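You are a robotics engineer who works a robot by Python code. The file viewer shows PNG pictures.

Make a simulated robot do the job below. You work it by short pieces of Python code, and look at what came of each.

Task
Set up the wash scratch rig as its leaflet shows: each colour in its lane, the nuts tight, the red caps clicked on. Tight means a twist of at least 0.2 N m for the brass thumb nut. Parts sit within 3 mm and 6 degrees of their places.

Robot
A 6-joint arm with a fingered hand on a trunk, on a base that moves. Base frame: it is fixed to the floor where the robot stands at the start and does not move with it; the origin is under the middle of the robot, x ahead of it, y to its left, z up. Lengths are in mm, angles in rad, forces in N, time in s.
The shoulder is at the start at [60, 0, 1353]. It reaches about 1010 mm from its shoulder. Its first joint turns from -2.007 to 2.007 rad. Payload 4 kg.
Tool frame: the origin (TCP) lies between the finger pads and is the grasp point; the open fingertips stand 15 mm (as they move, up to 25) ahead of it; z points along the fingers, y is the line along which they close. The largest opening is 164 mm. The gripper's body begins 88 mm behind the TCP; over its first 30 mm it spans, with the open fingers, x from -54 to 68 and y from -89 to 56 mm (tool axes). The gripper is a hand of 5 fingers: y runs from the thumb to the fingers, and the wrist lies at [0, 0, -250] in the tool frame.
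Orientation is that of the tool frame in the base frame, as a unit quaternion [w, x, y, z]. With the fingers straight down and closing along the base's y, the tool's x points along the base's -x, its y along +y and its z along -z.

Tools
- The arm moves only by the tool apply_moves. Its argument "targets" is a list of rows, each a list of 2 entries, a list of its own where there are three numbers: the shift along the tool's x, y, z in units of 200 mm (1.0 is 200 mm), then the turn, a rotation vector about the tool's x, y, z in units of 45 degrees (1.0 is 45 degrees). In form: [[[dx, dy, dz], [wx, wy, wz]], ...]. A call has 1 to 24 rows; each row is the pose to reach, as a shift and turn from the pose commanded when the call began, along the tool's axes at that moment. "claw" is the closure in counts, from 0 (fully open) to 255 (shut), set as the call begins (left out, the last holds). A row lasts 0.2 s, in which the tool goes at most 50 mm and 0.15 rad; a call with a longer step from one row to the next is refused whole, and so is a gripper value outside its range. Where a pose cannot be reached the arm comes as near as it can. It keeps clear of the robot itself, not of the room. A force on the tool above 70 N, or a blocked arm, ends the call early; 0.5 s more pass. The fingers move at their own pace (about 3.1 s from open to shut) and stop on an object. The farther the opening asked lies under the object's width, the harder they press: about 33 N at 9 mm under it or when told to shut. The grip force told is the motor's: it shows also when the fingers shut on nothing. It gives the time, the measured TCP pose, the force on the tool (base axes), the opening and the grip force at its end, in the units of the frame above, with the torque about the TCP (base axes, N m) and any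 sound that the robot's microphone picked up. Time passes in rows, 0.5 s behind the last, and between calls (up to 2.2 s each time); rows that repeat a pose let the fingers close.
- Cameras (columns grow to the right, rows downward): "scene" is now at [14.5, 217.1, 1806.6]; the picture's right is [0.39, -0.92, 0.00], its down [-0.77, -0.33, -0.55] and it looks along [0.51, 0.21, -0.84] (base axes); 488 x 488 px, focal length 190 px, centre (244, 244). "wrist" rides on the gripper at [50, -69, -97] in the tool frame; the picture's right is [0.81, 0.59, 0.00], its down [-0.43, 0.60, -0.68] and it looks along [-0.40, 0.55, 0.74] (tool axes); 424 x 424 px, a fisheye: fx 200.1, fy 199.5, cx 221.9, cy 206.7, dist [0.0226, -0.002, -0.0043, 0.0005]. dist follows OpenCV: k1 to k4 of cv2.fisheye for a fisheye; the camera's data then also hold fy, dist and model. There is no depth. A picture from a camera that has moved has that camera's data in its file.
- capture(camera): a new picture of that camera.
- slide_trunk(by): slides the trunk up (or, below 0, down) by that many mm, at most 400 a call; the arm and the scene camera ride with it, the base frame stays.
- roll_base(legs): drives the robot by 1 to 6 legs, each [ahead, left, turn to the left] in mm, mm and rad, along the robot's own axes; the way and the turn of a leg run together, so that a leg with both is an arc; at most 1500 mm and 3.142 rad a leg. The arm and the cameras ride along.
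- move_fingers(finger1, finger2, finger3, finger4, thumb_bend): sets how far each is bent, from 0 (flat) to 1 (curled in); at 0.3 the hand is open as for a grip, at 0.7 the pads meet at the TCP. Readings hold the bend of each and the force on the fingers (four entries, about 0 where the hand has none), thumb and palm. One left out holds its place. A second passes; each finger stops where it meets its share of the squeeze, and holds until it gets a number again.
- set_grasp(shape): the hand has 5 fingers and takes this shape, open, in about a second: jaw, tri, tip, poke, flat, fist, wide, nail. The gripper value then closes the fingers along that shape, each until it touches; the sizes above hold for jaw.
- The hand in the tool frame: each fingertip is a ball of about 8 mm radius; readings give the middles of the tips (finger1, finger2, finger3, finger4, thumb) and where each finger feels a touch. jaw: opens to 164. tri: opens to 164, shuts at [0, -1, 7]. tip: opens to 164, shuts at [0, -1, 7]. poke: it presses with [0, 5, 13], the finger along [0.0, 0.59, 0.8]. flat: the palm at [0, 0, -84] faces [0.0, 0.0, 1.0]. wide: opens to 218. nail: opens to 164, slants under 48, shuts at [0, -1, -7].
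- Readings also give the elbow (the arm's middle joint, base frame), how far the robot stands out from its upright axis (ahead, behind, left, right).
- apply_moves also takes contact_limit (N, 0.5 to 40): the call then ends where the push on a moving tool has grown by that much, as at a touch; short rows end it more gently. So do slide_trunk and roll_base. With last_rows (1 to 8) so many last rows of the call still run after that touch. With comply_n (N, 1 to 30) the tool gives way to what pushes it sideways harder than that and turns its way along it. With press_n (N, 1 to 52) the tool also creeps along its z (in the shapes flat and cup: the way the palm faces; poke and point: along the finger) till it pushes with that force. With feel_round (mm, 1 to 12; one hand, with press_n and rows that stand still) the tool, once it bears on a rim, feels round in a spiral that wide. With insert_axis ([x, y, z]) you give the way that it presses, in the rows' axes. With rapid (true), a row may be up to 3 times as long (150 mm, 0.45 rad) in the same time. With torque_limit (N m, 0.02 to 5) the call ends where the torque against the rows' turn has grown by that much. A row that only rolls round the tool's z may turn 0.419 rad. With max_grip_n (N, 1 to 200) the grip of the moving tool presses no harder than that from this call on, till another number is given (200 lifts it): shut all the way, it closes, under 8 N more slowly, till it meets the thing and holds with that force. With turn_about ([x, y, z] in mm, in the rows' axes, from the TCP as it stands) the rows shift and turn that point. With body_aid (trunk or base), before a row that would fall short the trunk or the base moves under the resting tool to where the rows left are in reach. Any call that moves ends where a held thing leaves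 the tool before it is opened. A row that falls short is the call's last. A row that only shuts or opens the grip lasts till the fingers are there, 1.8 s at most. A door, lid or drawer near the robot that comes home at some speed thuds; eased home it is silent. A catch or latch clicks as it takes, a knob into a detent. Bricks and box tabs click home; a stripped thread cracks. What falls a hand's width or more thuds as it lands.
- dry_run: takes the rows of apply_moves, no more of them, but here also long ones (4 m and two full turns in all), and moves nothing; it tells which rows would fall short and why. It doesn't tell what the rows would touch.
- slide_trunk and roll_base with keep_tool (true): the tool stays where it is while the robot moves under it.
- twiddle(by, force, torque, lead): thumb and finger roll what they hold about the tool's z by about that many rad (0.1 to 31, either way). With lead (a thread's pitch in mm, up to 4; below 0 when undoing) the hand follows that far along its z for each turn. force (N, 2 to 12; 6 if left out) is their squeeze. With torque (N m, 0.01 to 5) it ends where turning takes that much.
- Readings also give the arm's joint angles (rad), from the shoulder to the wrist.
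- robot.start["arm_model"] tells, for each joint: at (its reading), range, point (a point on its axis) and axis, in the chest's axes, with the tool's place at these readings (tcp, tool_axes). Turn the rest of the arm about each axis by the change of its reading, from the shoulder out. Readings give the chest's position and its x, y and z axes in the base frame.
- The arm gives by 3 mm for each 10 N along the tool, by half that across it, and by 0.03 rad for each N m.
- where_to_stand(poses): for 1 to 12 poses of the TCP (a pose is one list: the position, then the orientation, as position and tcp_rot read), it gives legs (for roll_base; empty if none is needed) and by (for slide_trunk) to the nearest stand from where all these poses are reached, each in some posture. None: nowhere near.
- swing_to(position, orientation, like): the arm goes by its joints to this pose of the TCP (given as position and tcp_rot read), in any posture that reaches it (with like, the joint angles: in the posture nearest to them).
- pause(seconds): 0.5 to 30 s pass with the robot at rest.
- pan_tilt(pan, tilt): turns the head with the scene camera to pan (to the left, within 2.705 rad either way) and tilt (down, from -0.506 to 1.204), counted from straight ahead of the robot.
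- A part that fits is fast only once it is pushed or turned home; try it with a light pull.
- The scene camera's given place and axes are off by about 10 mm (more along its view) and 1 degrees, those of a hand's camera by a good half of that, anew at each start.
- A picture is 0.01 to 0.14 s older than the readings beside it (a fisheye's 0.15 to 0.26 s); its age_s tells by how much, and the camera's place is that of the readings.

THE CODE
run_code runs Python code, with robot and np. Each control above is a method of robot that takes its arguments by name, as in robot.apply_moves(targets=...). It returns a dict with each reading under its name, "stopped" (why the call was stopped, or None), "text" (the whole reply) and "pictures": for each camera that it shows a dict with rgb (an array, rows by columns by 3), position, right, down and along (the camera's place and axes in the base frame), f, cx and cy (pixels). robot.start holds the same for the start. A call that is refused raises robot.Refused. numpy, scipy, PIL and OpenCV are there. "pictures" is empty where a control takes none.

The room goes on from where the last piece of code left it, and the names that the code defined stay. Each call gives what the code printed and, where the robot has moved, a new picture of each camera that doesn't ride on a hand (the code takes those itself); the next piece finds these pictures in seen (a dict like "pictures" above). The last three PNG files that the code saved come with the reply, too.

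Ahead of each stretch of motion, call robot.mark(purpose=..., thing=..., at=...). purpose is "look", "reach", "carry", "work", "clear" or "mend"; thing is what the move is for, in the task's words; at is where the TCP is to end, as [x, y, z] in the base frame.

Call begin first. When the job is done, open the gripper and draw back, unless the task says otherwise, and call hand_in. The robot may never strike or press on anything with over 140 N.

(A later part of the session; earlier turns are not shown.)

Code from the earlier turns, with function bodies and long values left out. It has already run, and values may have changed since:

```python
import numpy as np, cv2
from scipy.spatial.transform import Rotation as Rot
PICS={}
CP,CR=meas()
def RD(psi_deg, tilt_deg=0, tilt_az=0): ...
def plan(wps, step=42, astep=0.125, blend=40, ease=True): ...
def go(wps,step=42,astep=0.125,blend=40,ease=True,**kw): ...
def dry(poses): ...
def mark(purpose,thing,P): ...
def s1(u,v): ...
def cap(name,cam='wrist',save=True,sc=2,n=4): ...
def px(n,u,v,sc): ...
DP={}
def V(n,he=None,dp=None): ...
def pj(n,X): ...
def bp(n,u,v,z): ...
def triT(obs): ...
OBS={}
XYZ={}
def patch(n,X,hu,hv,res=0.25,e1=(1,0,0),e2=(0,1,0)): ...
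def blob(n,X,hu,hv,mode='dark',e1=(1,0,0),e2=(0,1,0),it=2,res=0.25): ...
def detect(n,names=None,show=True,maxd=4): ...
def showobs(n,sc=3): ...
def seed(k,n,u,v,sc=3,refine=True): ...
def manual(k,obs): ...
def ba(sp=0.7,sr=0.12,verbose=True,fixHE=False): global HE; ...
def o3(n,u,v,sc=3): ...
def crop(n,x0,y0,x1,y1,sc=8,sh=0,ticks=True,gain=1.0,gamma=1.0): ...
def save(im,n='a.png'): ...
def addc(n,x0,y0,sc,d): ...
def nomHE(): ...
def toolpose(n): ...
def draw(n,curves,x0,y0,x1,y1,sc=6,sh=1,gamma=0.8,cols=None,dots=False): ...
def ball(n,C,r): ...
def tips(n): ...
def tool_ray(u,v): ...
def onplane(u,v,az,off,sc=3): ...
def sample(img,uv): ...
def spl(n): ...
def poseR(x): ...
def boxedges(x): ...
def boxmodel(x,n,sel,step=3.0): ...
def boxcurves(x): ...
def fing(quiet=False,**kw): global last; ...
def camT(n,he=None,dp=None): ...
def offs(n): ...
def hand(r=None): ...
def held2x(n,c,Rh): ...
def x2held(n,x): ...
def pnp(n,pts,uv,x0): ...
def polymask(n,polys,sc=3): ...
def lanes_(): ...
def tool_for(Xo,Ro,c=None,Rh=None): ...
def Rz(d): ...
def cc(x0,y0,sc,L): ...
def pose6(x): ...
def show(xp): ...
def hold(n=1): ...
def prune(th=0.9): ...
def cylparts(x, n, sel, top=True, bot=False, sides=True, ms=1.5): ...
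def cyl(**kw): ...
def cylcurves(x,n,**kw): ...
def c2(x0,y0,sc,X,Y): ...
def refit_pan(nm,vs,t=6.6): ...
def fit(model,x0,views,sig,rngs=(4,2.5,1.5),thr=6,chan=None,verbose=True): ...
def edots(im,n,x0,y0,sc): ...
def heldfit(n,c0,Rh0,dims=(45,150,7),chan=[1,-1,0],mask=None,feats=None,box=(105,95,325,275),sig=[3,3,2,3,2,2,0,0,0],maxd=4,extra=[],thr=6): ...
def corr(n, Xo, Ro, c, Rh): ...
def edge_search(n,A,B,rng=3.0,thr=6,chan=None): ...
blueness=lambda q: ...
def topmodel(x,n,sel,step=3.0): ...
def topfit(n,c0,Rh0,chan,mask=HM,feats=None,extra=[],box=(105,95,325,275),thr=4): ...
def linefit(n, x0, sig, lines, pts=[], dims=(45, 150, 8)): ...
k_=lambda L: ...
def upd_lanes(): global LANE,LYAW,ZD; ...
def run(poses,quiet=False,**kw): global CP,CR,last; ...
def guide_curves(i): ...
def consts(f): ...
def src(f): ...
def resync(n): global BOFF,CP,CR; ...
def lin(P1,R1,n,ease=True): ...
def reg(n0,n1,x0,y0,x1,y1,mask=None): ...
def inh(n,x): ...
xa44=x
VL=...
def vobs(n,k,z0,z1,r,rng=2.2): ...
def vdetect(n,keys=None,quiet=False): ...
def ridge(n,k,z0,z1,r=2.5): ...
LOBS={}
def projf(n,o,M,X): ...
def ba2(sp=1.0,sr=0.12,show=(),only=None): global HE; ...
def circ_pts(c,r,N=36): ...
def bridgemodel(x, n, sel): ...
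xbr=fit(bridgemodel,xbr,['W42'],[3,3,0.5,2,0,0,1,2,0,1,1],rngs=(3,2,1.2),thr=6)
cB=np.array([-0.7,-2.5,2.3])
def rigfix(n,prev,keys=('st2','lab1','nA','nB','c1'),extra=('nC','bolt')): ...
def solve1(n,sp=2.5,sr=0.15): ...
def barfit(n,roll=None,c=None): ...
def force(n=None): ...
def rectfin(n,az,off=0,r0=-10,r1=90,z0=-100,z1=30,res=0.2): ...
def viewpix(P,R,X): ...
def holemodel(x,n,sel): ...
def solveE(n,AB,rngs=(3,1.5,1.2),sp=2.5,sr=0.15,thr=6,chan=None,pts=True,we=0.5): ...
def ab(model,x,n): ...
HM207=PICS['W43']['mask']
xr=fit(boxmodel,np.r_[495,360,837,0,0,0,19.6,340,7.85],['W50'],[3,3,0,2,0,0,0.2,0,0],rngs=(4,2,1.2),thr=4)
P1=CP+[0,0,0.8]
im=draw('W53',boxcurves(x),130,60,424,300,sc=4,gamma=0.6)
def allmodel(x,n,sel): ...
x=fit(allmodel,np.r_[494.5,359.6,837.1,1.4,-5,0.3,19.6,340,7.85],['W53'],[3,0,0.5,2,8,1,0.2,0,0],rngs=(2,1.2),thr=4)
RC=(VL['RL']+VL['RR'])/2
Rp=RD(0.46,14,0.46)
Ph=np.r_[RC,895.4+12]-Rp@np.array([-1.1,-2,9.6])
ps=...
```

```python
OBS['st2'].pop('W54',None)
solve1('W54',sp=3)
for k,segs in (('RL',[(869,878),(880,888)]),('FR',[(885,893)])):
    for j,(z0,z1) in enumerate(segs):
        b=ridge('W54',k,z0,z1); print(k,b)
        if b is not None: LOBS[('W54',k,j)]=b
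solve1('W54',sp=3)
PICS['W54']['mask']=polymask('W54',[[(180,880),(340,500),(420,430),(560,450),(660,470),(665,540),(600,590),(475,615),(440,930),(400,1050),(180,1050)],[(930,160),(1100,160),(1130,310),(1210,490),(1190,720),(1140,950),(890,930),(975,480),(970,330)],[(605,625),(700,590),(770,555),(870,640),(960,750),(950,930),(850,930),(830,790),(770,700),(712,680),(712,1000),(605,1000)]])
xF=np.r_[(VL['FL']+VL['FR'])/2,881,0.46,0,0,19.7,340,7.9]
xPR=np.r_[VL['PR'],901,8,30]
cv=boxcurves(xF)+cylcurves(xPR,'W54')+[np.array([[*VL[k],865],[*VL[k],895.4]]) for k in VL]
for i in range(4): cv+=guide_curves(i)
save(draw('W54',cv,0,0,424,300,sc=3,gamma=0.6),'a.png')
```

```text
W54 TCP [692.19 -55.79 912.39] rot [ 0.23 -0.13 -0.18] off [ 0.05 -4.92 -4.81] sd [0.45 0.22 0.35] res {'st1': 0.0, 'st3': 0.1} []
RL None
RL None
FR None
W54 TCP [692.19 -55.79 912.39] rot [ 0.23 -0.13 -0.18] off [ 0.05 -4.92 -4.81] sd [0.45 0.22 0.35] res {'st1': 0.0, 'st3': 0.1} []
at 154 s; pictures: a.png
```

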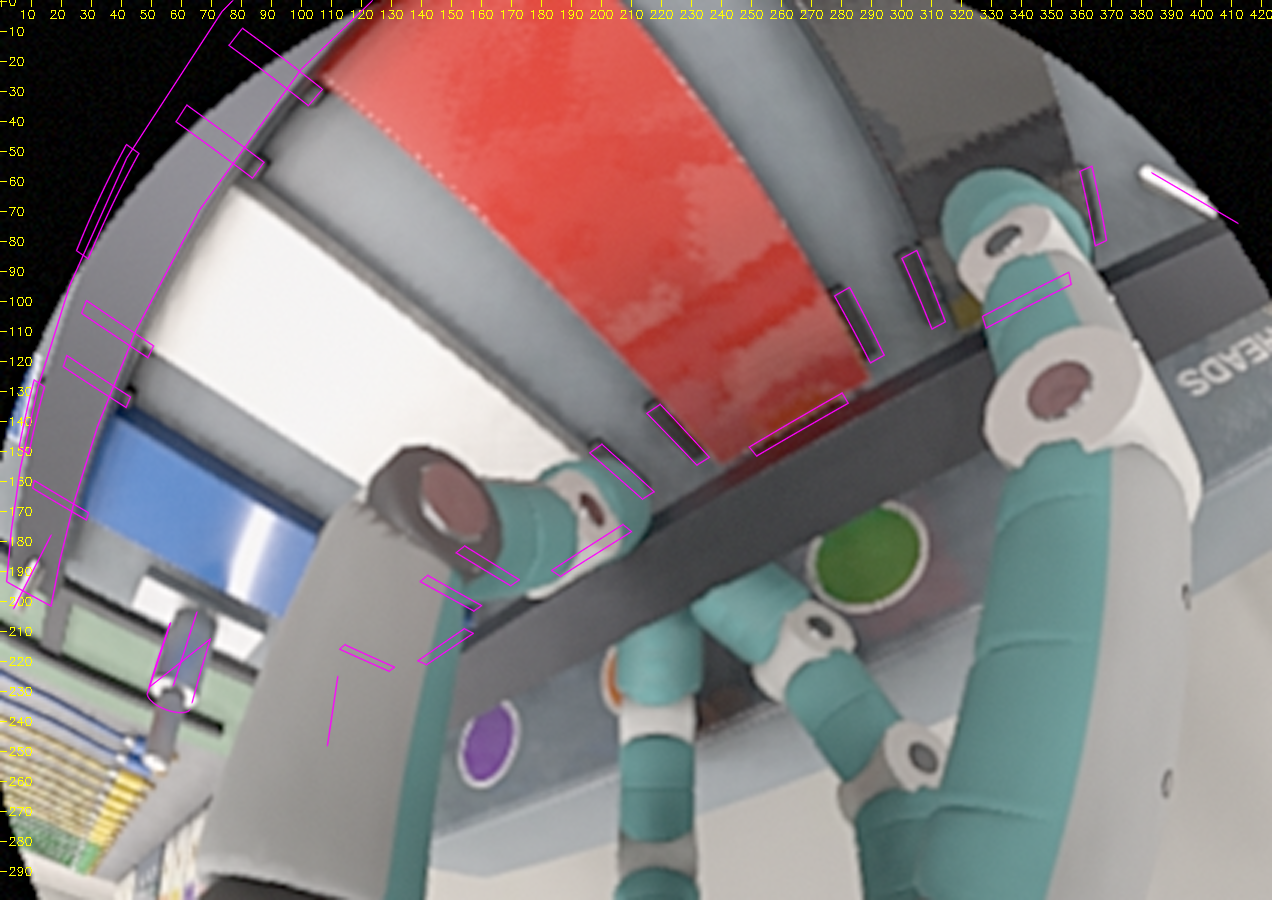

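```python
def ridge(n,k,z0,z1,r=2.5,rmax=231):
    o,_=camT(n); c=VL[k]; d=np.r_[c-o[:2],0]; d/=np.linalg.norm(d); s=np.array([-d[1],d[0],0])
    zs=np.linspace(z0,z1,7); C=np.c_[np.tile(c,(7,1)),zs]; a=pj(n,C)
    if np.any(np.hypot(a[:,0]-221.9,a[:,1]-206.7)>rmax) or a.min()<3 or a.max()>420: return None
    t=a[-1]-a[0]
    if np.linalg.norm(t)<1.5: return None
    t/=np.linalg.norm(t); nn=np.array([-t[1],t[0]])
    w0=abs((pj(n,C+r*s)-pj(n,C-r*s))[3]@nn)
    if w0<2.3: return None
    ss=np.arange(-w0/2-5.5,w0/2+5.51,0.1)
    uv=a[:,None,:]+ss[None,:,None]*nn
    pr=sample(spl(n),uv); g=(pr.mean(2)).mean(0)
    m=np.abs(ss)<2.6; i=np.where(m)[0][g[m].argmax()]
    j=int((w0/2+2)/0.1)
    if i-j<0 or i+j>=len(ss): return None
    lo=g[max(0,i-j-5):i].min(); hi=g[i:i+j+5].min()
    if g[i]-max(lo,hi)<30 or g[i]<130: return None
    il=i
    while g[il]>(g[i]+lo)/2: il-=1
    ir=i
    while g[ir]>(g[i]+hi)/2: ir+=1
    w=ss[ir]-ss[il]; off=(ss[ir]+ss[il])/2
    if not(0.5*w0<w<1.25*w0+0.6): return None
    return (a[3]+off*nn,nn,zs[3],w/w0*2*r,off)
def addridge(n,spec):
    for k,segs in spec.items():
        for j,(z0,z1) in enumerate(segs):
            b=ridge(n,k,z0,z1); print(k,None if b is None else np.round(b[3:],2),end='; ')
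            if b is not None: LOBS[(n,k,j)]=b
addridge('W54',{'RL':[(868,875),(876,883)],'FR':[(885,892)]})
b=vobs('W54','PR',884,896,8.0,rng=2.5); print('PR',b)
if b is not None: LOBS[('W54','PR',0)]=b
print(detect('W54',names=['g011','g110','g111','g010','g001','g101'],maxd=3))
solve1('W54',sp=3)
print({k:XYZ[k] for k in ['g000','g001','g010','g011','g100','g101','g110','g111']})
save(np.hstack([draw('W54',cv,0,160,100,270,sc=6,gamma=0.6),draw('W54',cv,324,30,424,140,sc=6,gamma=0.6)]),'a.png')
```

```text
RL [3.88 0.75]; RL [4.02 0.51]; FR [2.57 0.47]; PR None
['g110', 'g111']
W54 TCP [691.99 -55.57 912.57] rot [ 0.34 -0.14 -0.1 ] off [-0.16 -4.7  -4.63] sd [0.17 0.14 0.21] res {'g110': 0.4, 'g111': 0.4, 'st1': 0.4, 'st3': 0.2} [('RL', -0.1), ('RL', 0.1), ('FR', -0.4)]
{'g000': array([568.94,  78.2 , 865.21]), 'g001': array([569.68,  26.3 , 865.18]), 'g010': array([691.6 ,  78.78, 865.33]), 'g011': array([692.37,  27.25, 865.22]), 'g100': array([569.67,   8.13, 865.24]), 'g101': array([570.04, -43.49, 865.25]), 'g110': array([692.71,   9.12, 865.24]), 'g111': array([692.72, -42.87, 865.23])}
at 154 s; pictures: a.png
```

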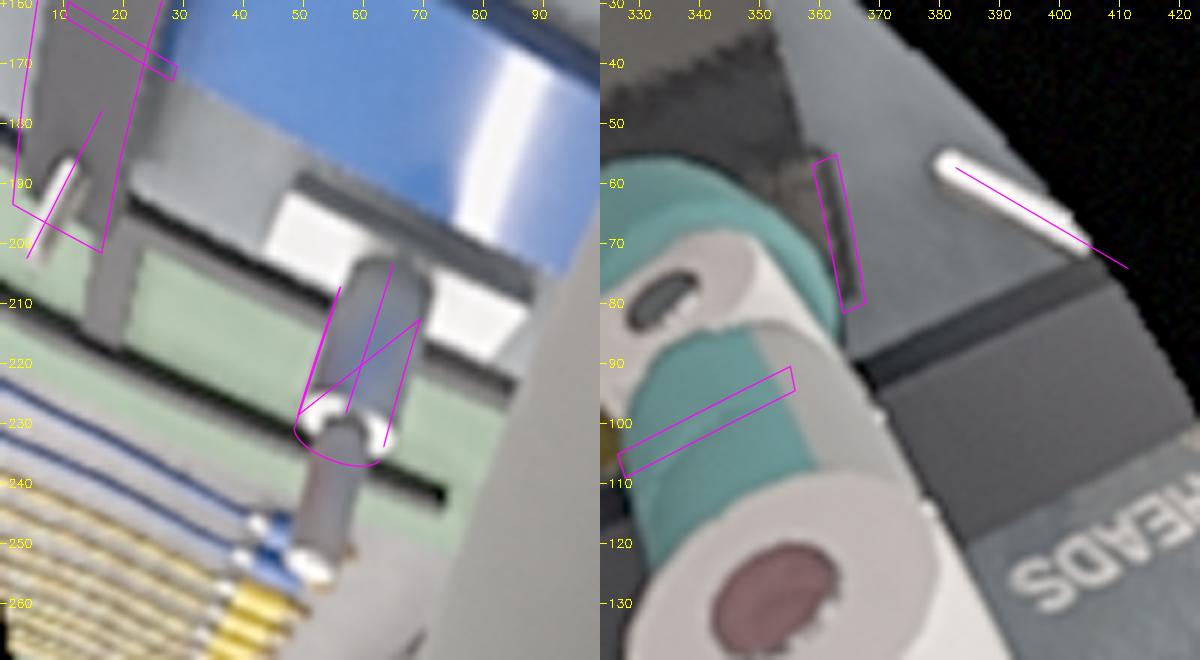

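```python
P,R=toolpose('W54')
x0=np.r_[P+R@np.array([-1.2,-2.0,2.2]),0.3,-11,0.3,19.5,340,7.85]
for sg in ([3,0,0.5,2,8,1,0.2,0,0],[3,0,0.5,2,8,0,0.2,0,0]):
    x=fit(allmodel,x0,['W54'],sg,rngs=(3,2,1.2),thr=4); print(inh('W54',x))
xq=fit(allmodel,np.r_[toolpose('W47')[0]+toolpose('W47')[1]@cB,0.4,0,0,19.6,340,7.85],['W47'],[3,0,0.5,2,8,1,0.2,0,0],rngs=(3,2,1.2),thr=4); print(inh('W47',xq))
x=fit(allmodel,x0,['W54'],[3,0,0.5,2,8,1,0.2,0,0],rngs=(3,2,1.2),thr=4)
im=draw('W54',boxcurves(x),130,50,424,260,sc=4,gamma=0.5); edots(im,'W54',130,50,4); save(im,'a.png')
print(np.degrees(Rot.from_matrix(toolpose('W53')[1]@RD(0,10,0).T).as_rotvec()),np.degrees(Rot.from_matrix(R@RD(0,14,0).T).as_rotvec()))
```

```text
x [690.22 -56.76 909.77   0.2  -14.98   0.58  19.42 340.     7.85] sd [0.45 0.   0.42 0.21 0.61 0.28 0.15 0.   0.  ] [('W54', 161, 0.18)]
(array([-1.2 , -2.41,  2.28]), array([ 0.06, -0.22]))
x [690.13 -56.76 909.85  -0.01 -14.93   0.3   19.47 340.     7.85] sd [0.44 0.   0.41 0.05 0.61 0.   0.14 0.   0.  ] [('W54', 161, 0.18)]
(array([-1.2 , -2.47,  2.17]), array([0.27, 0.12]))
x [568.22 -53.32 903.11   0.35  -4.03  -0.01  19.49 340.     7.85] sd [0.3  0.   0.45 0.23 0.7  0.4  0.15 0.   0.  ] [('W47', 92, 0.09)]
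(array([-0.69, -2.8 ,  2.48]), array([ 0.73, -0.47]))
x [690.22 -56.76 909.77   0.2  -14.98   0.58  19.42 340.     7.85] sd [0.45 0.   0.42 0.21 0.61 0.28 0.15 0.   0.  ] [('W54', 161, 0.18)]
[-0.24  0.3   1.35] [ 0.34 -0.14  0.36]
at 154 s; pictures: a.png
```

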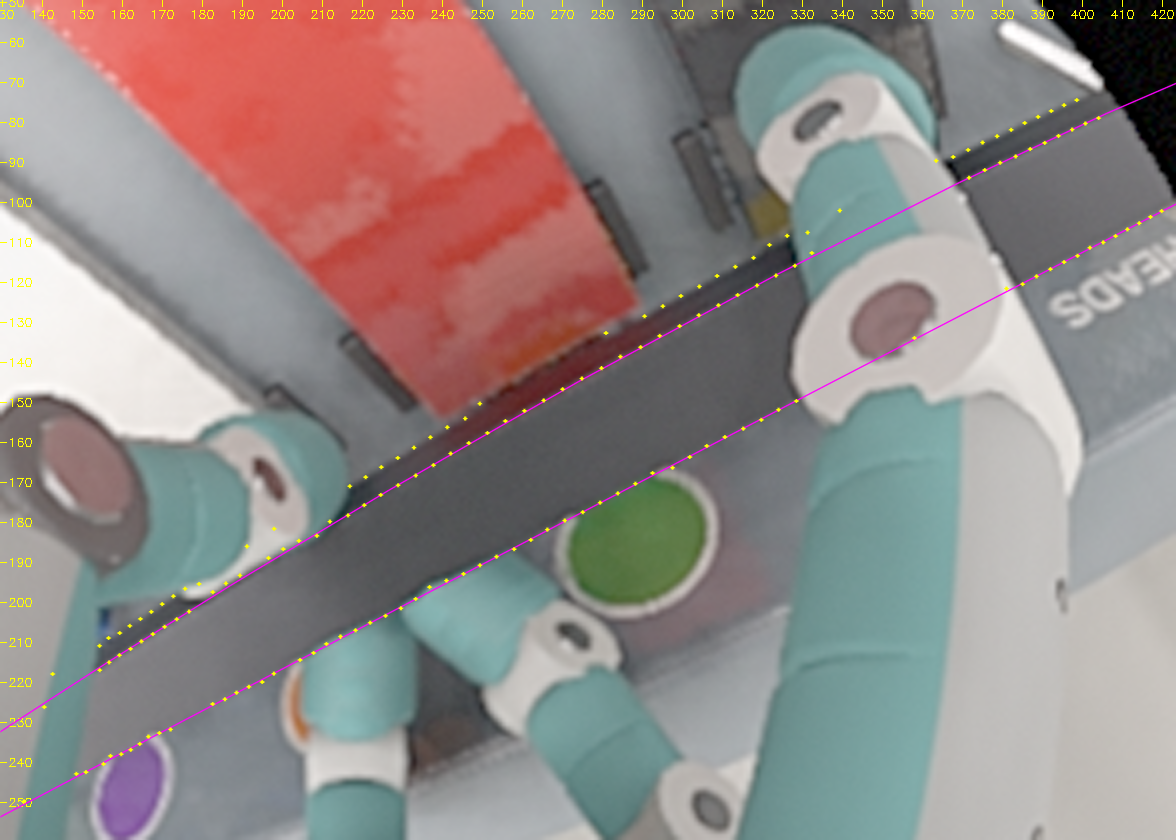

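```python
resync('W54')
bot=x[:3]+np.array([8*np.sin(np.radians(11.3)),0,-8*np.cos(np.radians(11.3))])
cR=CR.T@(bot-CP); print(cR)
Rn=Rot.from_rotvec(np.radians([-0.58,0,0.26])).as_matrix()@CR
Pn=np.r_[RC+[0.3,0],895.4+2.5]-Rn@cR
r=run(lin(Pn,Rn,3))
cap('W55',sc=3,save=False); PICS['W55']['mask']=PICS['W54']['mask']; DP['W55']=DP['W54'].copy()
def rearfix(n):
    print(detect(n,names=['st1','st3'],maxd=6),end=' '); solve1(n,sp=3)
    print(detect(n,names=['st1','st3','g110','g111'],maxd=3),end=' ')
    addridge(n,{'RL':[(868,875),(876,883)],'FR':[(885,892)]}); solve1(n,sp=3)
    P,R=toolpose(n); x0=np.r_[P+R@np.array([-1.2,-2.4,2.25]),0.4,-15,0.,19.45,340,7.85]
    x=fit(allmodel,x0,[n],[3,0,0.5,2,8,1,0.2,0,0],rngs=(3,2,1.2),thr=4); print(inh(n,x),'bottom',P+R@cR)
    save(draw(n,boxcurves(x)+cv,0,0,424,330,sc=3,gamma=0.6),'a.png'); return x
x=rearfix('W55')
```

```text
resync [691.99 -55.57 912.57] BOFF [-2.1   0.43 -0.07]
[-1.25 -2.8  10.27]
t 154.7  pos [691.99 -47.67 909.8 ] err [-1.04  3.    1.27] rerr [-0.11  0.08 -0.33] F [-0.5   0.53 -0.8 ] Tq [-0.02  0.04 -0.03] w 18.8 gf 20.2
   ['touch: [-, [10.0, 7.2, 6.1], [-10.3, 7.3, 6.5], -, [-0.1, -12.7, 7.0]]']
['st1', 'st3'] W55 TCP [693.86 -52.42 908.62] rot [ 0.04  0.12 -0.41] off [ 0.83 -1.75  0.09] sd [0.46 0.22 0.35] res {'st1': 0.1, 'st3': 0.1} []
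['g110', 'st1', 'st3'] RL [3.84 3.  ]; RL [3.8  2.76]; FR [ 2.59 -0.71]; W55 TCP [692.32 -51.29 909.63] rot [ 0.17  0.14 -0.22] off [-0.71 -0.63  1.09] sd [0.18 0.2  0.25] res {'g110': 1.2, 'st1': 1.5, 'st3': 0.2} [('RL', -0.1), ('RL', 0.1), ('FR', -0.3)]
x [690.85 -52.51 906.69   0.49 -14.26  -0.96  19.36 340.     7.85] sd [0.44 0.   0.42 0.21 0.57 0.28 0.15 0.   0.  ] [('W55', 171, 0.08)]
(array([-1.2 , -2.15,  2.49]), array([-0.07,  0.87])) bottom [692.09 -52.56 898.99]
at 155 s; pictures: scene, a.png
```

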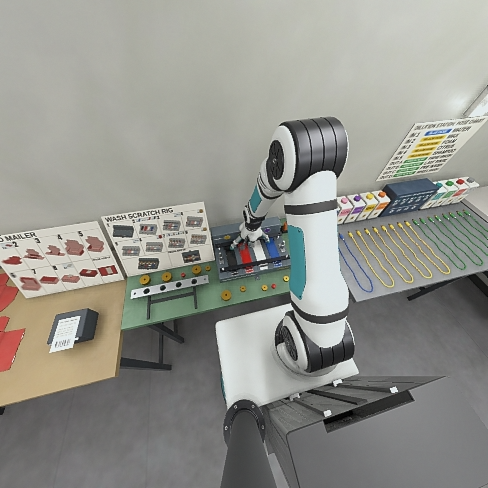

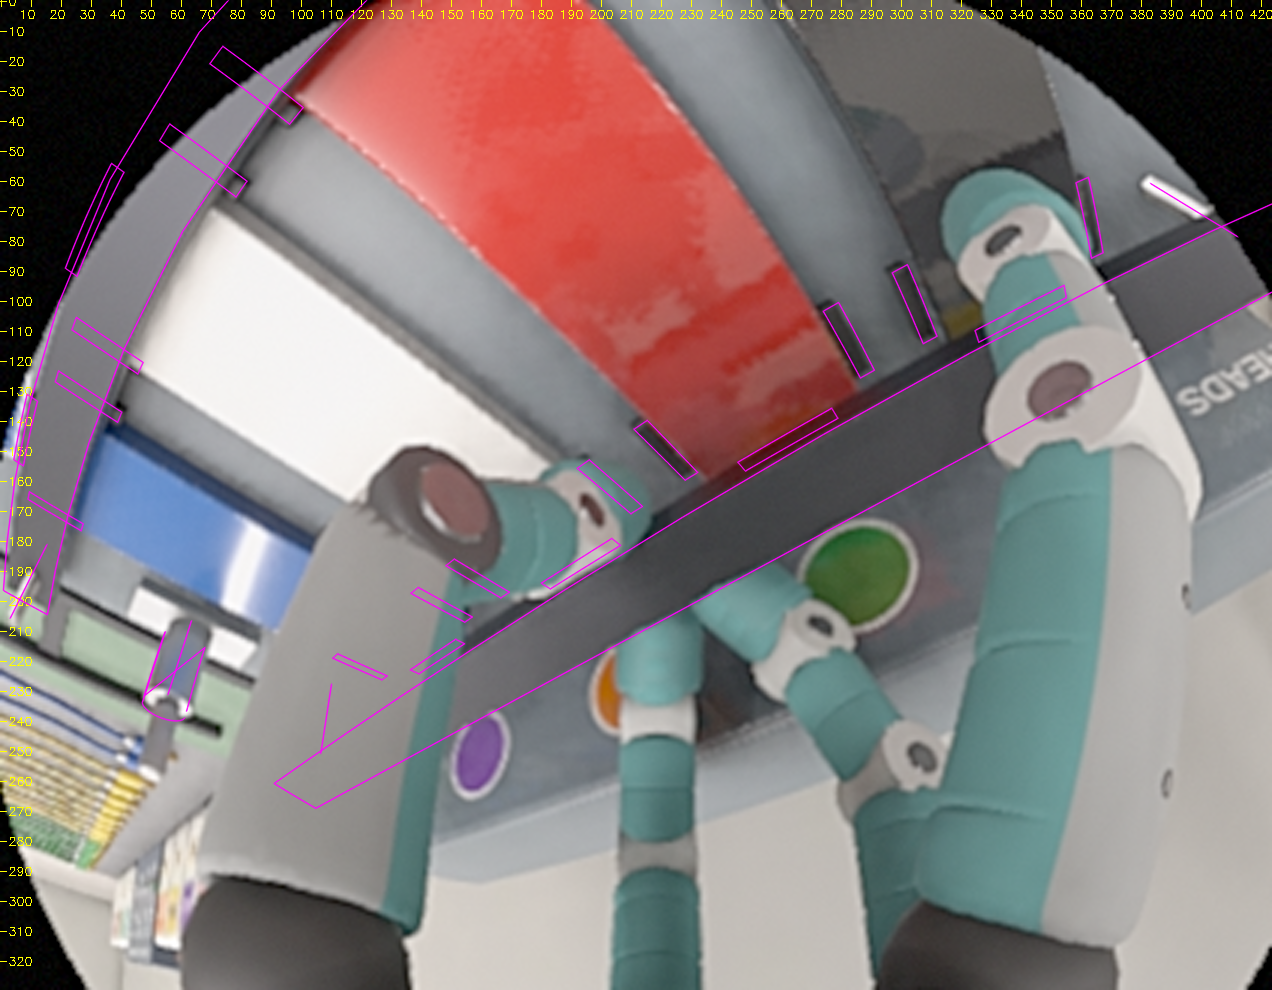

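```python
OBS['st1'].pop('W55'); solve1('W55',sp=3); print(detect('W55',names=['g110','g111'],maxd=3)); solve1('W55',sp=3)
for n in('W54','W55'):
    P,R=toolpose(n); x0=np.r_[P+R@np.array([-1.2,-2.4,2.25]),0.4,-15,0.,19.45,340,7.85]
    x=fit(allmodel,x0,[n],[3,0,0.5,2,8,1,0.2,0,0],rngs=(4,2,1.2),thr=4); print(inh(n,x),'bottom',P+R@cR)
print('thumb',reg('W54','W55',190,162,206,180),'f2',reg('W54','W55',264,204,282,218),'f3',reg('W54','W55',212,230,230,252))
A=np.array(crop('W54',140,50,424,260,sc=4,gamma=0.5)); B=np.array(crop('W55',140,50,424,260,sc=4,gamma=0.5))
save(np.dstack([A.mean(2),B.mean(2),B.mean(2)]).astype(np.uint8),'a.png')
```

```text
W55 TCP [692.48 -50.49 908.96] rot [-0.13  0.1  -0.3 ] off [-0.55  0.17  0.42] sd [0.19 0.21 0.29] res {'g110': 0.4, 'st3': 0.4} [('RL', -0.1), ('RL', 0.2), ('FR', -0.4)]
['g110', 'g111']
W55 TCP [692.28 -50.62 908.63] rot [-0.15  0.12 -0.3 ] off [-0.76  0.04  0.1 ] sd [0.18 0.19 0.28] res {'g110': 0.6, 'g111': 1.5, 'st3': 0.4} [('RL', 0.0), ('RL', 0.3), ('FR', -0.6)]
x [690.27 -56.76 909.72   0.2  -15.12   0.57  19.41 340.     7.85] sd [0.45 0.   0.42 0.21 0.61 0.28 0.15 0.   0.  ] [('W54', 162, 0.16)]
(array([-1.2 , -2.37,  2.34]), array([ 0.06, -0.21])) bottom [691.78 -56.76 901.92]
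x [690.81 -51.85 905.68   0.5  -14.31  -1.28  19.35 340.     7.85] sd [0.44 0.   0.42 0.21 0.56 0.28 0.15 0.   0.  ] [('W55', 171, 0.09)]
(array([-1.2 , -2.14,  2.51]), array([-0.08,  0.85])) bottom [692.05 -51.95 898.  ]
thumb [0.05 0.05 0.99] f2 [ 0.04 -0.24  0.97] f3 [-0.05 -0.01  1.  ]
at 155 s; pictures: a.png
```

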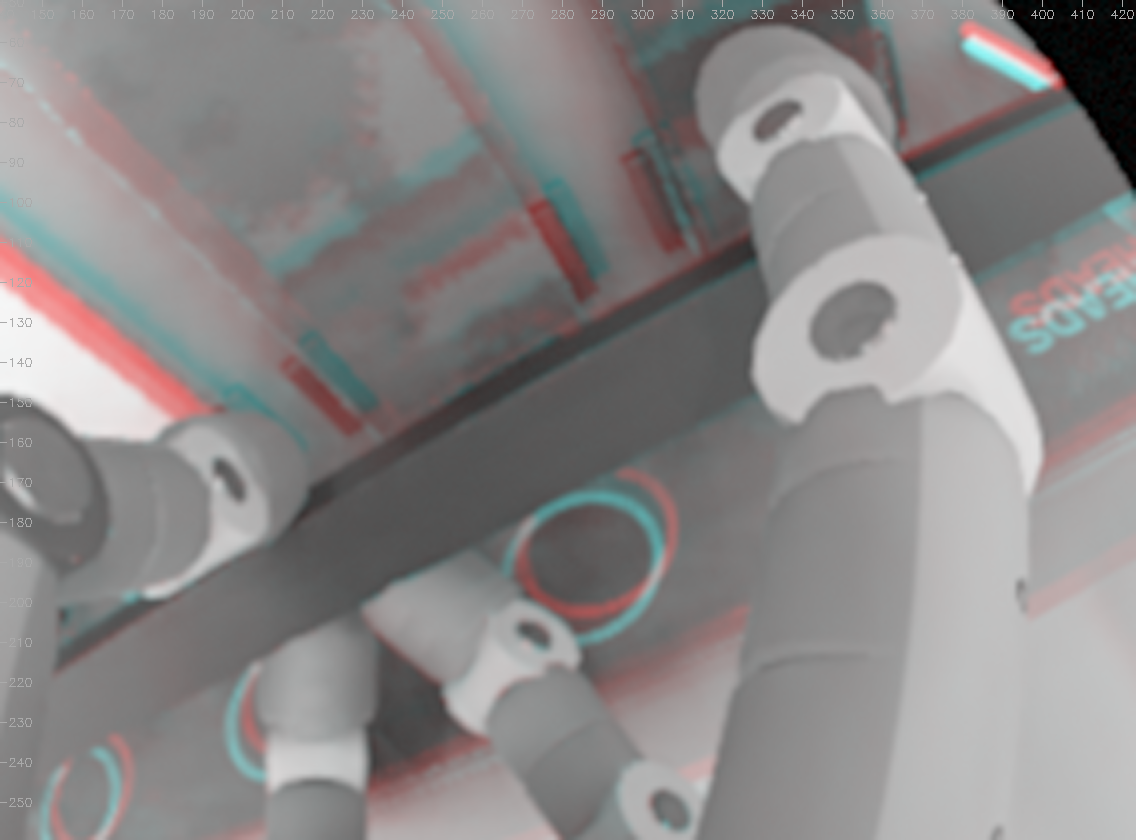

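```python
OBS['g111'].pop('W55'); solve1('W55',sp=3)
resync('W55')
P1=CP+[0.6,-0.1,-0.5]
ps=[(P1+[0,0,-z],CR.copy()) for z in (0,1.5,3,4.5,6,7.5)]
r=run(ps,contact_limit=4)
cap('W56',sc=3,save=False); PICS['W56']['mask']=PICS['W54']['mask']; DP['W56']=DP['W55'].copy()
def rearfix(n):
    print(detect(n,names=['st3','g110'],maxd=3),end=' '); solve1(n,sp=1.5)
    print(detect(n,names=['st3','g110'],maxd=3),end=' ')
    addridge(n,{'RL':[(868,875),(876,883)],'FR':[(885,892)]}); solve1(n,sp=3)
    P,R=toolpose(n); x0=np.r_[P+R@np.array([-1.2,-2.4,2.25]),0.4,-15,-0.5,19.45,340,7.85]
    x=fit(allmodel,x0,[n],[3,0,0.5,2,8,2,0.2,0,0],rngs=(4,2,1.2),thr=4); print(inh(n,x),'bottom',P+R@cR)
    save(draw(n,boxcurves(x)+cv,0,0,424,330,sc=3,gamma=0.6),'a.png'); return x
x=rearfix('W56')
```

```text
W55 TCP [692.48 -50.47 908.93] rot [-0.14  0.1  -0.3 ] off [-0.55  0.19  0.4 ] sd [0.19 0.21 0.29] res {'g110': 0.4, 'st3': 0.4} [('RL', -0.0), ('RL', 0.3), ('FR', -0.4)]
resync [692.48 -50.47 908.93] BOFF [-0.49  2.8   0.87]
t 156.3 STOP pos [692.94 -48.23 906.  ] err [-0.14  2.34  0.87] rerr [ 0.02 -0.03 -0.03] F [0.36 0.6  1.2 ] Tq [ 0.02 -0.01  0.01] w 19.3 gf 20.0
   ['touch: [-, [10.4, 6.5, 5.7], [-10.1, 7.7, 6.3], -, [0.1, -13.1, 6.2]]', "stopped in row 5: the force on the tool changed by as much as was asked; the commanded pose now lies on the row's line, as far along as the tool got"]
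['st3'] W56 TCP [691.7  -48.84 905.45] rot [ 0.06  0.03 -0.05] off [-1.38  1.73  0.32] sd [0.92 1.12 0.66] res {'st3': 0.0} []
['g110', 'st3'] RL [ 3.77 -0.85]; RL [ 3.57 -1.3 ]; FR [2.5  1.35]; W56 TCP [692.26 -49.3  904.23] rot [-0.16 -0.    0.02] off [-0.82  1.27 -0.9 ] sd [0.19 0.23 0.33] res {'g110': 1.6, 'st3': 0.5} [('RL', 0.0), ('RL', 0.4), ('FR', -0.5)]
x [691.26 -50.53 901.36   0.6  -14.22  -0.09  19.38 340.     7.85] sd [0.44 0.   0.42 0.23 0.57 0.31 0.15 0.   0.  ] [('W56', 154, 0.09)]
(array([-1.2 , -1.68,  2.56]), array([-0.12, -0.5 ])) bottom [692.04 -50.65 893.61]
at 156 s; pictures: scene, a.png
```

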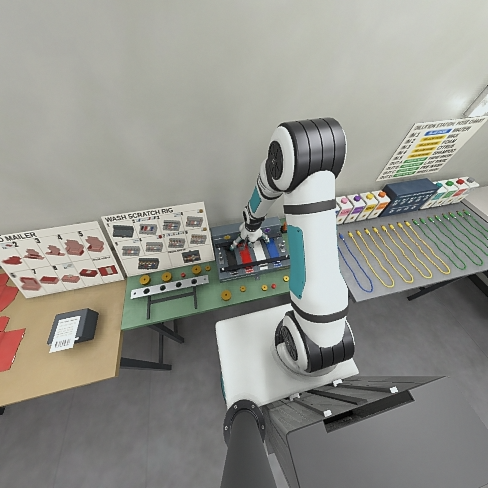

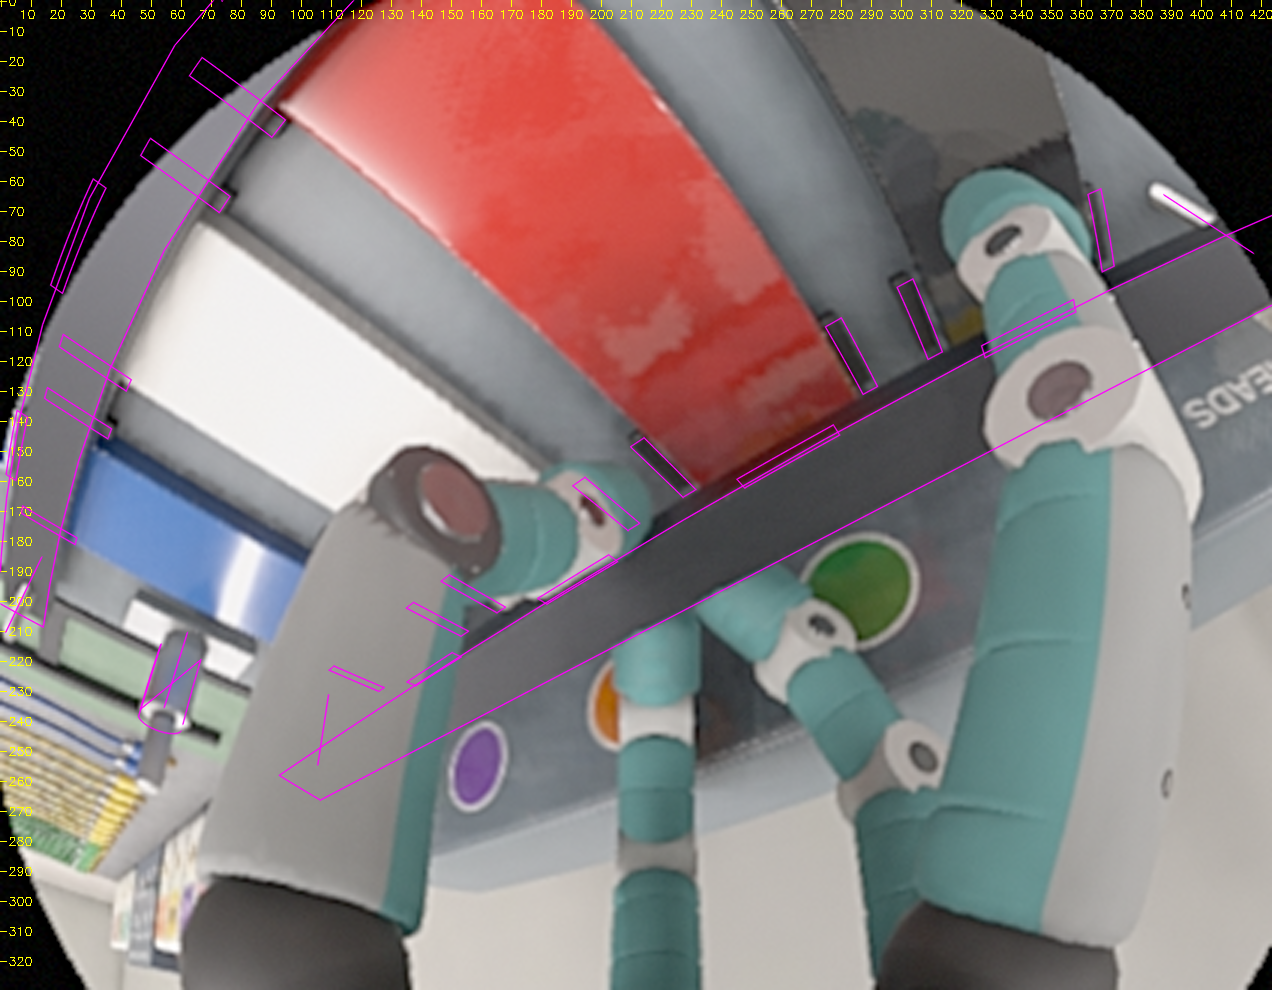

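```python
OBS['g110'].pop('W56'); solve1('W56',sp=1.5); resync('W56')
ax=(CR.T@np.array([0,0,-1.])).tolist()
r=run(hold(3),press_n=3,feel_round=3,insert_axis=ax)
cap('W57',sc=3,save=False); PICS['W57']['mask']=PICS['W54']['mask']; DP['W57']=DP['W56'].copy(); hand()
x=rearfix('W57')
```

```text
W56 TCP [692.35 -49.91 904.98] rot [0.08 0.04 0.08] off [-0.73  0.66 -0.16] sd [0.2  0.37 0.4 ] res {'st3': 0.1} [('RL', -0.2), ('RL', 0.1), ('FR', -0.2)]
resync [692.35 -49.91 904.98] BOFF [0.59 1.69 1.02]
t 162.6 STOP pos [692.61 -50.35 891.3 ] err [0.59 1.69 1.02] rerr [0. 0. 0.] F [-1.87 -0.4   1.1 ] Tq [-0.02 -0.07 -0.02] w 19.9 gf 19.9
   ['mean force: [0.26, 0.11, -0.42]', 'touch: [-, [9.6, 8.3, 6.3], [-10.8, 8.2, 6.1], [-90.6, -32.2, 10.3], [-0.8, -11.5, 5.9]]', 'the tool went since the first touch: [1.9, -0.7, -13.8]', 'stopped in row 3: it sank and bears again, or is held from two sides; the commanded pose is now the measured one']
tips [[88.8, -28.3, 5.6], [10.2, 12.4, 6.7], [-10.7, 14.1, 7.6], [-90.6, -29.5, 4.9], [0.1, -16.1, 5.9]] bend [0.27, 0.66, 0.65, 0.27, 0.65] ff [0.1, 14.3, 10.6, 0.9, 22.9, 0.1]
['st3'] W57 TCP [693.36 -50.5  892.27] rot [-0.03 -0.08 -0.  ] off [1.35 1.54 1.99] sd [0.92 1.14 0.61] res {'st3': 0.0} []
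['st3'] RL [3.51 0.24]; RL None; FR None; W57 TCP [693.25 -50.34 892.38] rot [-0.02 -0.08 -0.  ] off [1.23 1.7  2.1 ] sd [0.22 0.55 0.43] res {'st3': 0.0} [('RL', -0.0)]
x [690.53 -51.52 889.52  -0.14 -40.14   0.96  19.38 340.     7.85] sd [0.44 0.   0.43 0.09 0.73 0.45 0.12 0.   0.  ] [('W57', 137, 0.15)]
(array([-1.2 , -3.28,  2.18]), array([-0.47, -0.53])) bottom [692.77 -51.54 881.74]
at 163 s; pictures: scene, a.png
```

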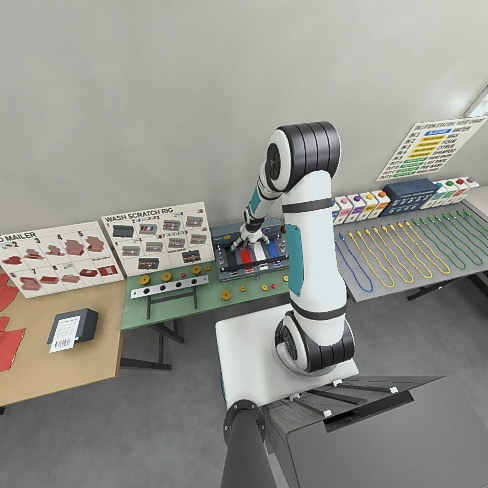

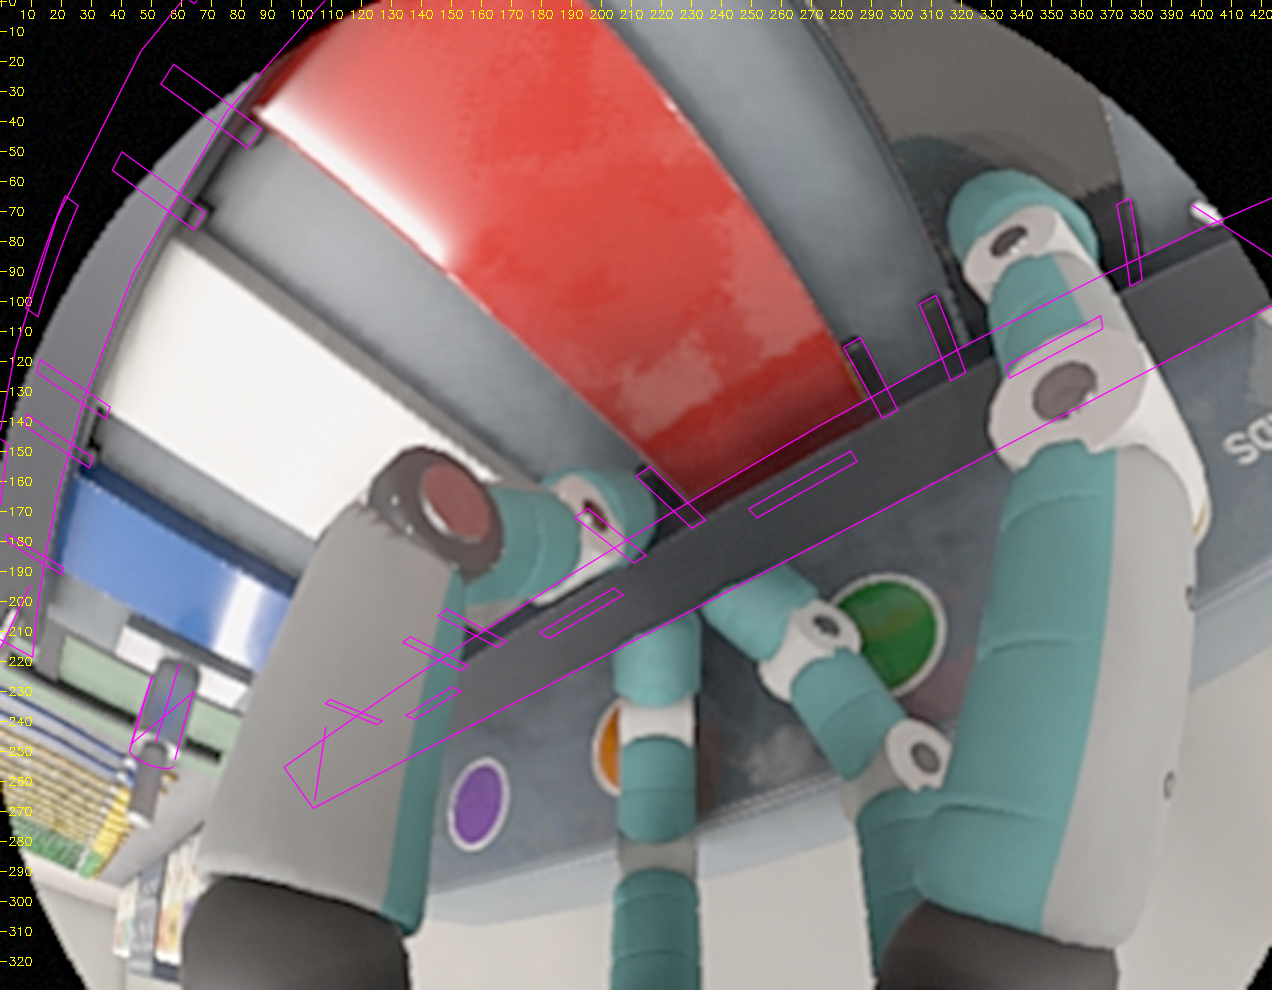

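```python
resync('W57')
P0=CP.copy(); R0=CR.copy()
mark('clear','clamp bar',P0+[-15,0,50])
ps=[(P0+[-0.8,0,0.5],R0),(P0+[-1.5,0,1.2],R0),(P0+[-2,0,3],R0),(P0+[-3.5,0,9],R0),(P0+[-7,0,22],R0),(P0+[-16,0,42],R0),(P0+[-30,0,52],R0)]
r=run(ps,claw=213)
cap('W58',sc=3); hand()
```

```text
resync [693.25 -50.34 892.38] BOFF [-0.64 -0.01 -1.08]
t 165.3  pos [663.55 -50.34 942.9 ] err [ 0.3   0.   -1.48] rerr [0.02 0.08 0.  ] F [-0.58 -0.    0.2 ] Tq [0.01 0.01 0.04] w 26.7 gf 0.1
tips [[110.5, -35.7, -9.3], [12.7, 16.5, 6.6], [-13.1, 18.0, 7.4], [-110.7, -36.2, -10.2], [-0.1, -21.5, 7.0]] bend [0.02, 0.64, 0.63, 0.0, 0.64] ff [0.0, 0.0, 0.0, 0.1, 0.0, 0.0]
at 165 s; pictures: scene, W58.png
```

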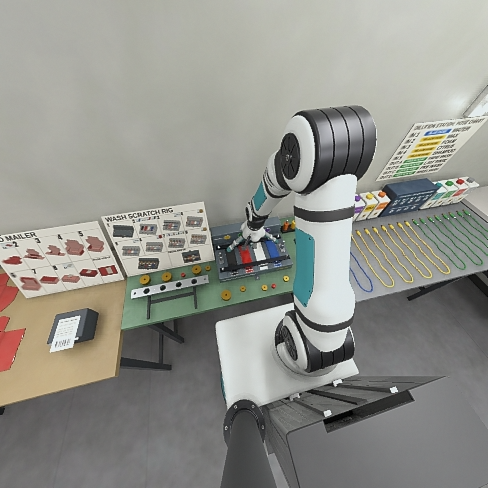

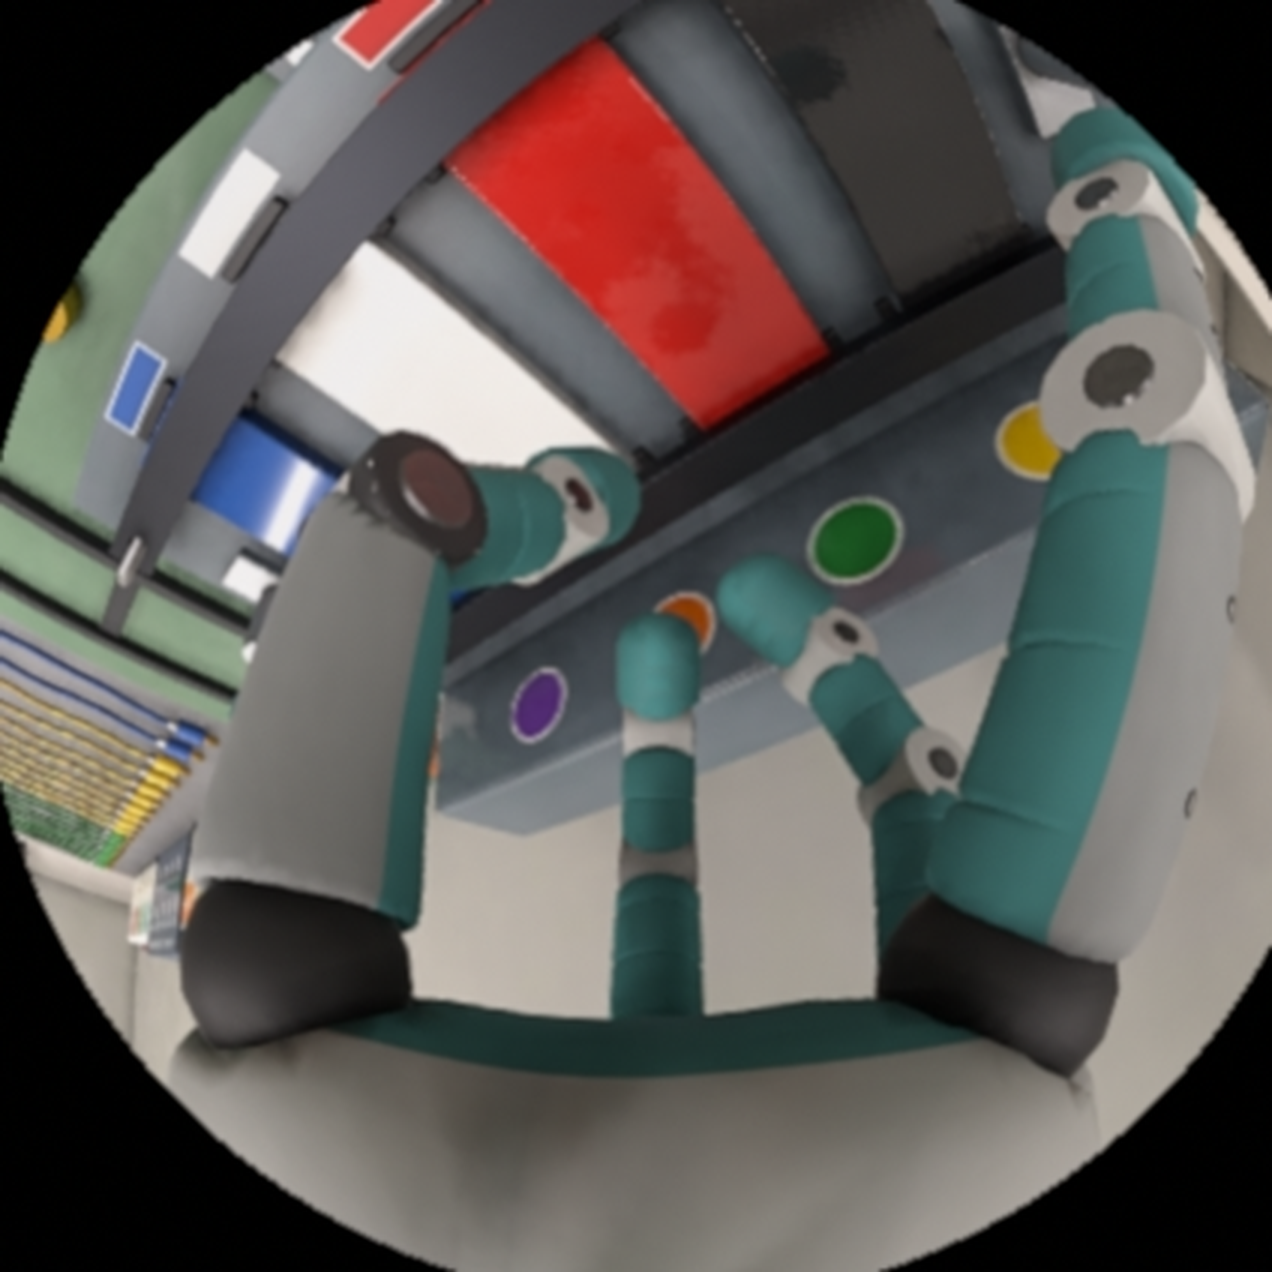

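```python
DP['W58']=np.zeros(6); PICS['W58']['mask']=HM207
print(detect('W58',names=['st1','st3','lab3'],maxd=5)); solve1('W58'); addridge('W58',{'FR':[(885,892)]}); solve1('W58')
xR=fit(allmodel,np.r_[RC,881,0.46,0,0,19.6,340,7.85],['W58'],[1,0,3,0.3,3,2,0.2,0,0],rngs=(3,2,1.2),thr=3)
xF_=fit(allmodel,xF,['W58'],[1,0,3,0.3,3,2,0.2,0,0],rngs=(3,2,1.2),thr=3)
save(draw('W58',boxcurves(np.r_[RC,881,0.46,0,0,19.6,340,7.85])+boxcurves(xF),0,0,424,280,sc=3,gamma=0.5),'a.png')
print(XYZ['nB'],XYZ['nA'],XYZ['nC'],XYZ['nD'],XYZ['c1'])
```

```text
['st1', 'st3', 'lab3']
W58 TCP [663.41 -50.84 943.06] rot [ 0.06  0.02 -0.11] off [ 0.16 -0.49 -1.32] sd [0.41 0.26 0.28] res {'st1': 0.2, 'st3': 0.3, 'lab3': 0.2} []
FR [3.4  1.12]; W58 TCP [663.67 -50.94 942.91] rot [ 0.06  0.04 -0.07] off [ 0.42 -0.6  -1.46] sd [0.4  0.26 0.29] res {'st1': 0.2, 'st3': 0.1, 'lab3': 0.5} [('FR', -0.7)]
x [694.55 -51.97 878.07   0.32  -4.38   0.24  19.21 340.     7.85] sd [0.73 0.   0.93 0.24 0.78 0.34 0.16 0.   0.  ] [('W58', 227, 0.15)]
x [568.43 -52.95 882.36   0.38  -0.06   0.14  19.68 340.     7.9 ] sd [0.11 0.   1.28 0.06 2.52 0.44 0.15 0.   0.  ] [('W58', 153, 0.19)]
[459.4  -71.16 831.41] [ 480.84 -184.66  832.17] [476.14  27.98 831.76] [616.93 174.1  831.86] [ 458.59 -115.67  831.06]
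at 165 s; pictures: a.png
```

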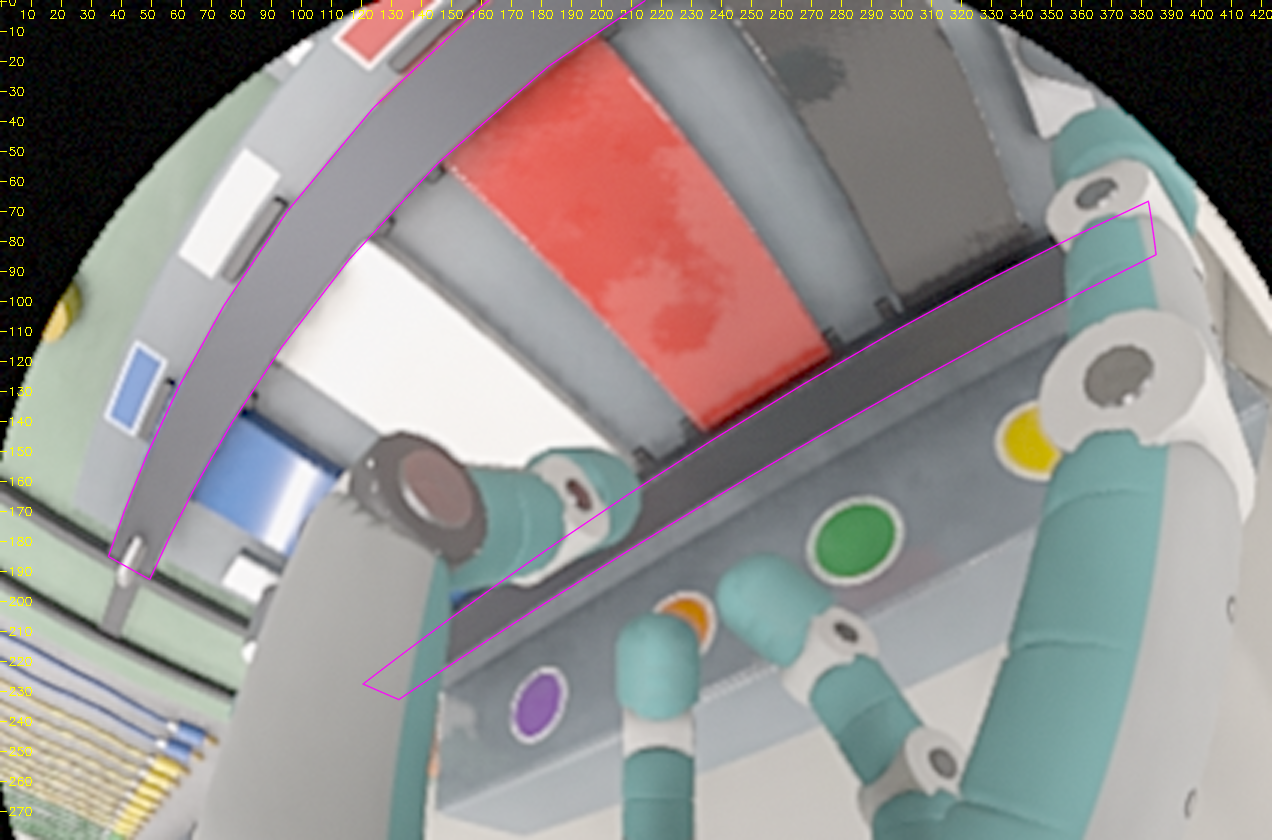

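```python
resync('W58')
mark('reach','brass thumb nut',[459.4,-71.2,836.5])
r=go([((520,-65,935),RD(0,4,0)),((459.4,-71.2,905),RD(0))],step=42,blend=50)
last=robot.set_grasp(shape='tip'); hand()
cap('W59',sc=3); DP['W59']=np.zeros(6); print(detect('W59',maxd=5))
```

```text
resync [663.67 -50.94 942.91] BOFF [-0.11  0.6  -0.01]
t 166.8  pos [493.16 -65.6  920.8 ] err [33.76  5.6  15.8 ] rerr [-0.42 -2.74 -0.14] F [-0.45  0.03  0.3 ] Tq [-0.03 -0.01  0.  ] w 26.7 gf 0.0
   ['out of reach, approached as far as the arm can: row 5 (row 5: joint 3 at its end (1 is at the shoulder); short by 6.0 mm and 0.0 rad)']
tips [[113.2, -37.1, -11.4], [52.0, 71.0, 7.9], [-52.1, 70.3, 8.6], [-112.9, -36.4, -10.9], [0.3, -88.8, 7.1]] bend [0.0, 0.31, 0.31, 0.0, 0.32] ff [0.0, 0.1, 0.0, 0.0, 0.0, 0.0]
['st2', 'st3', 'lab1', 'lab3', 'nA', 'nB', 'c1']
at 168 s; pictures: scene, W59.png
```

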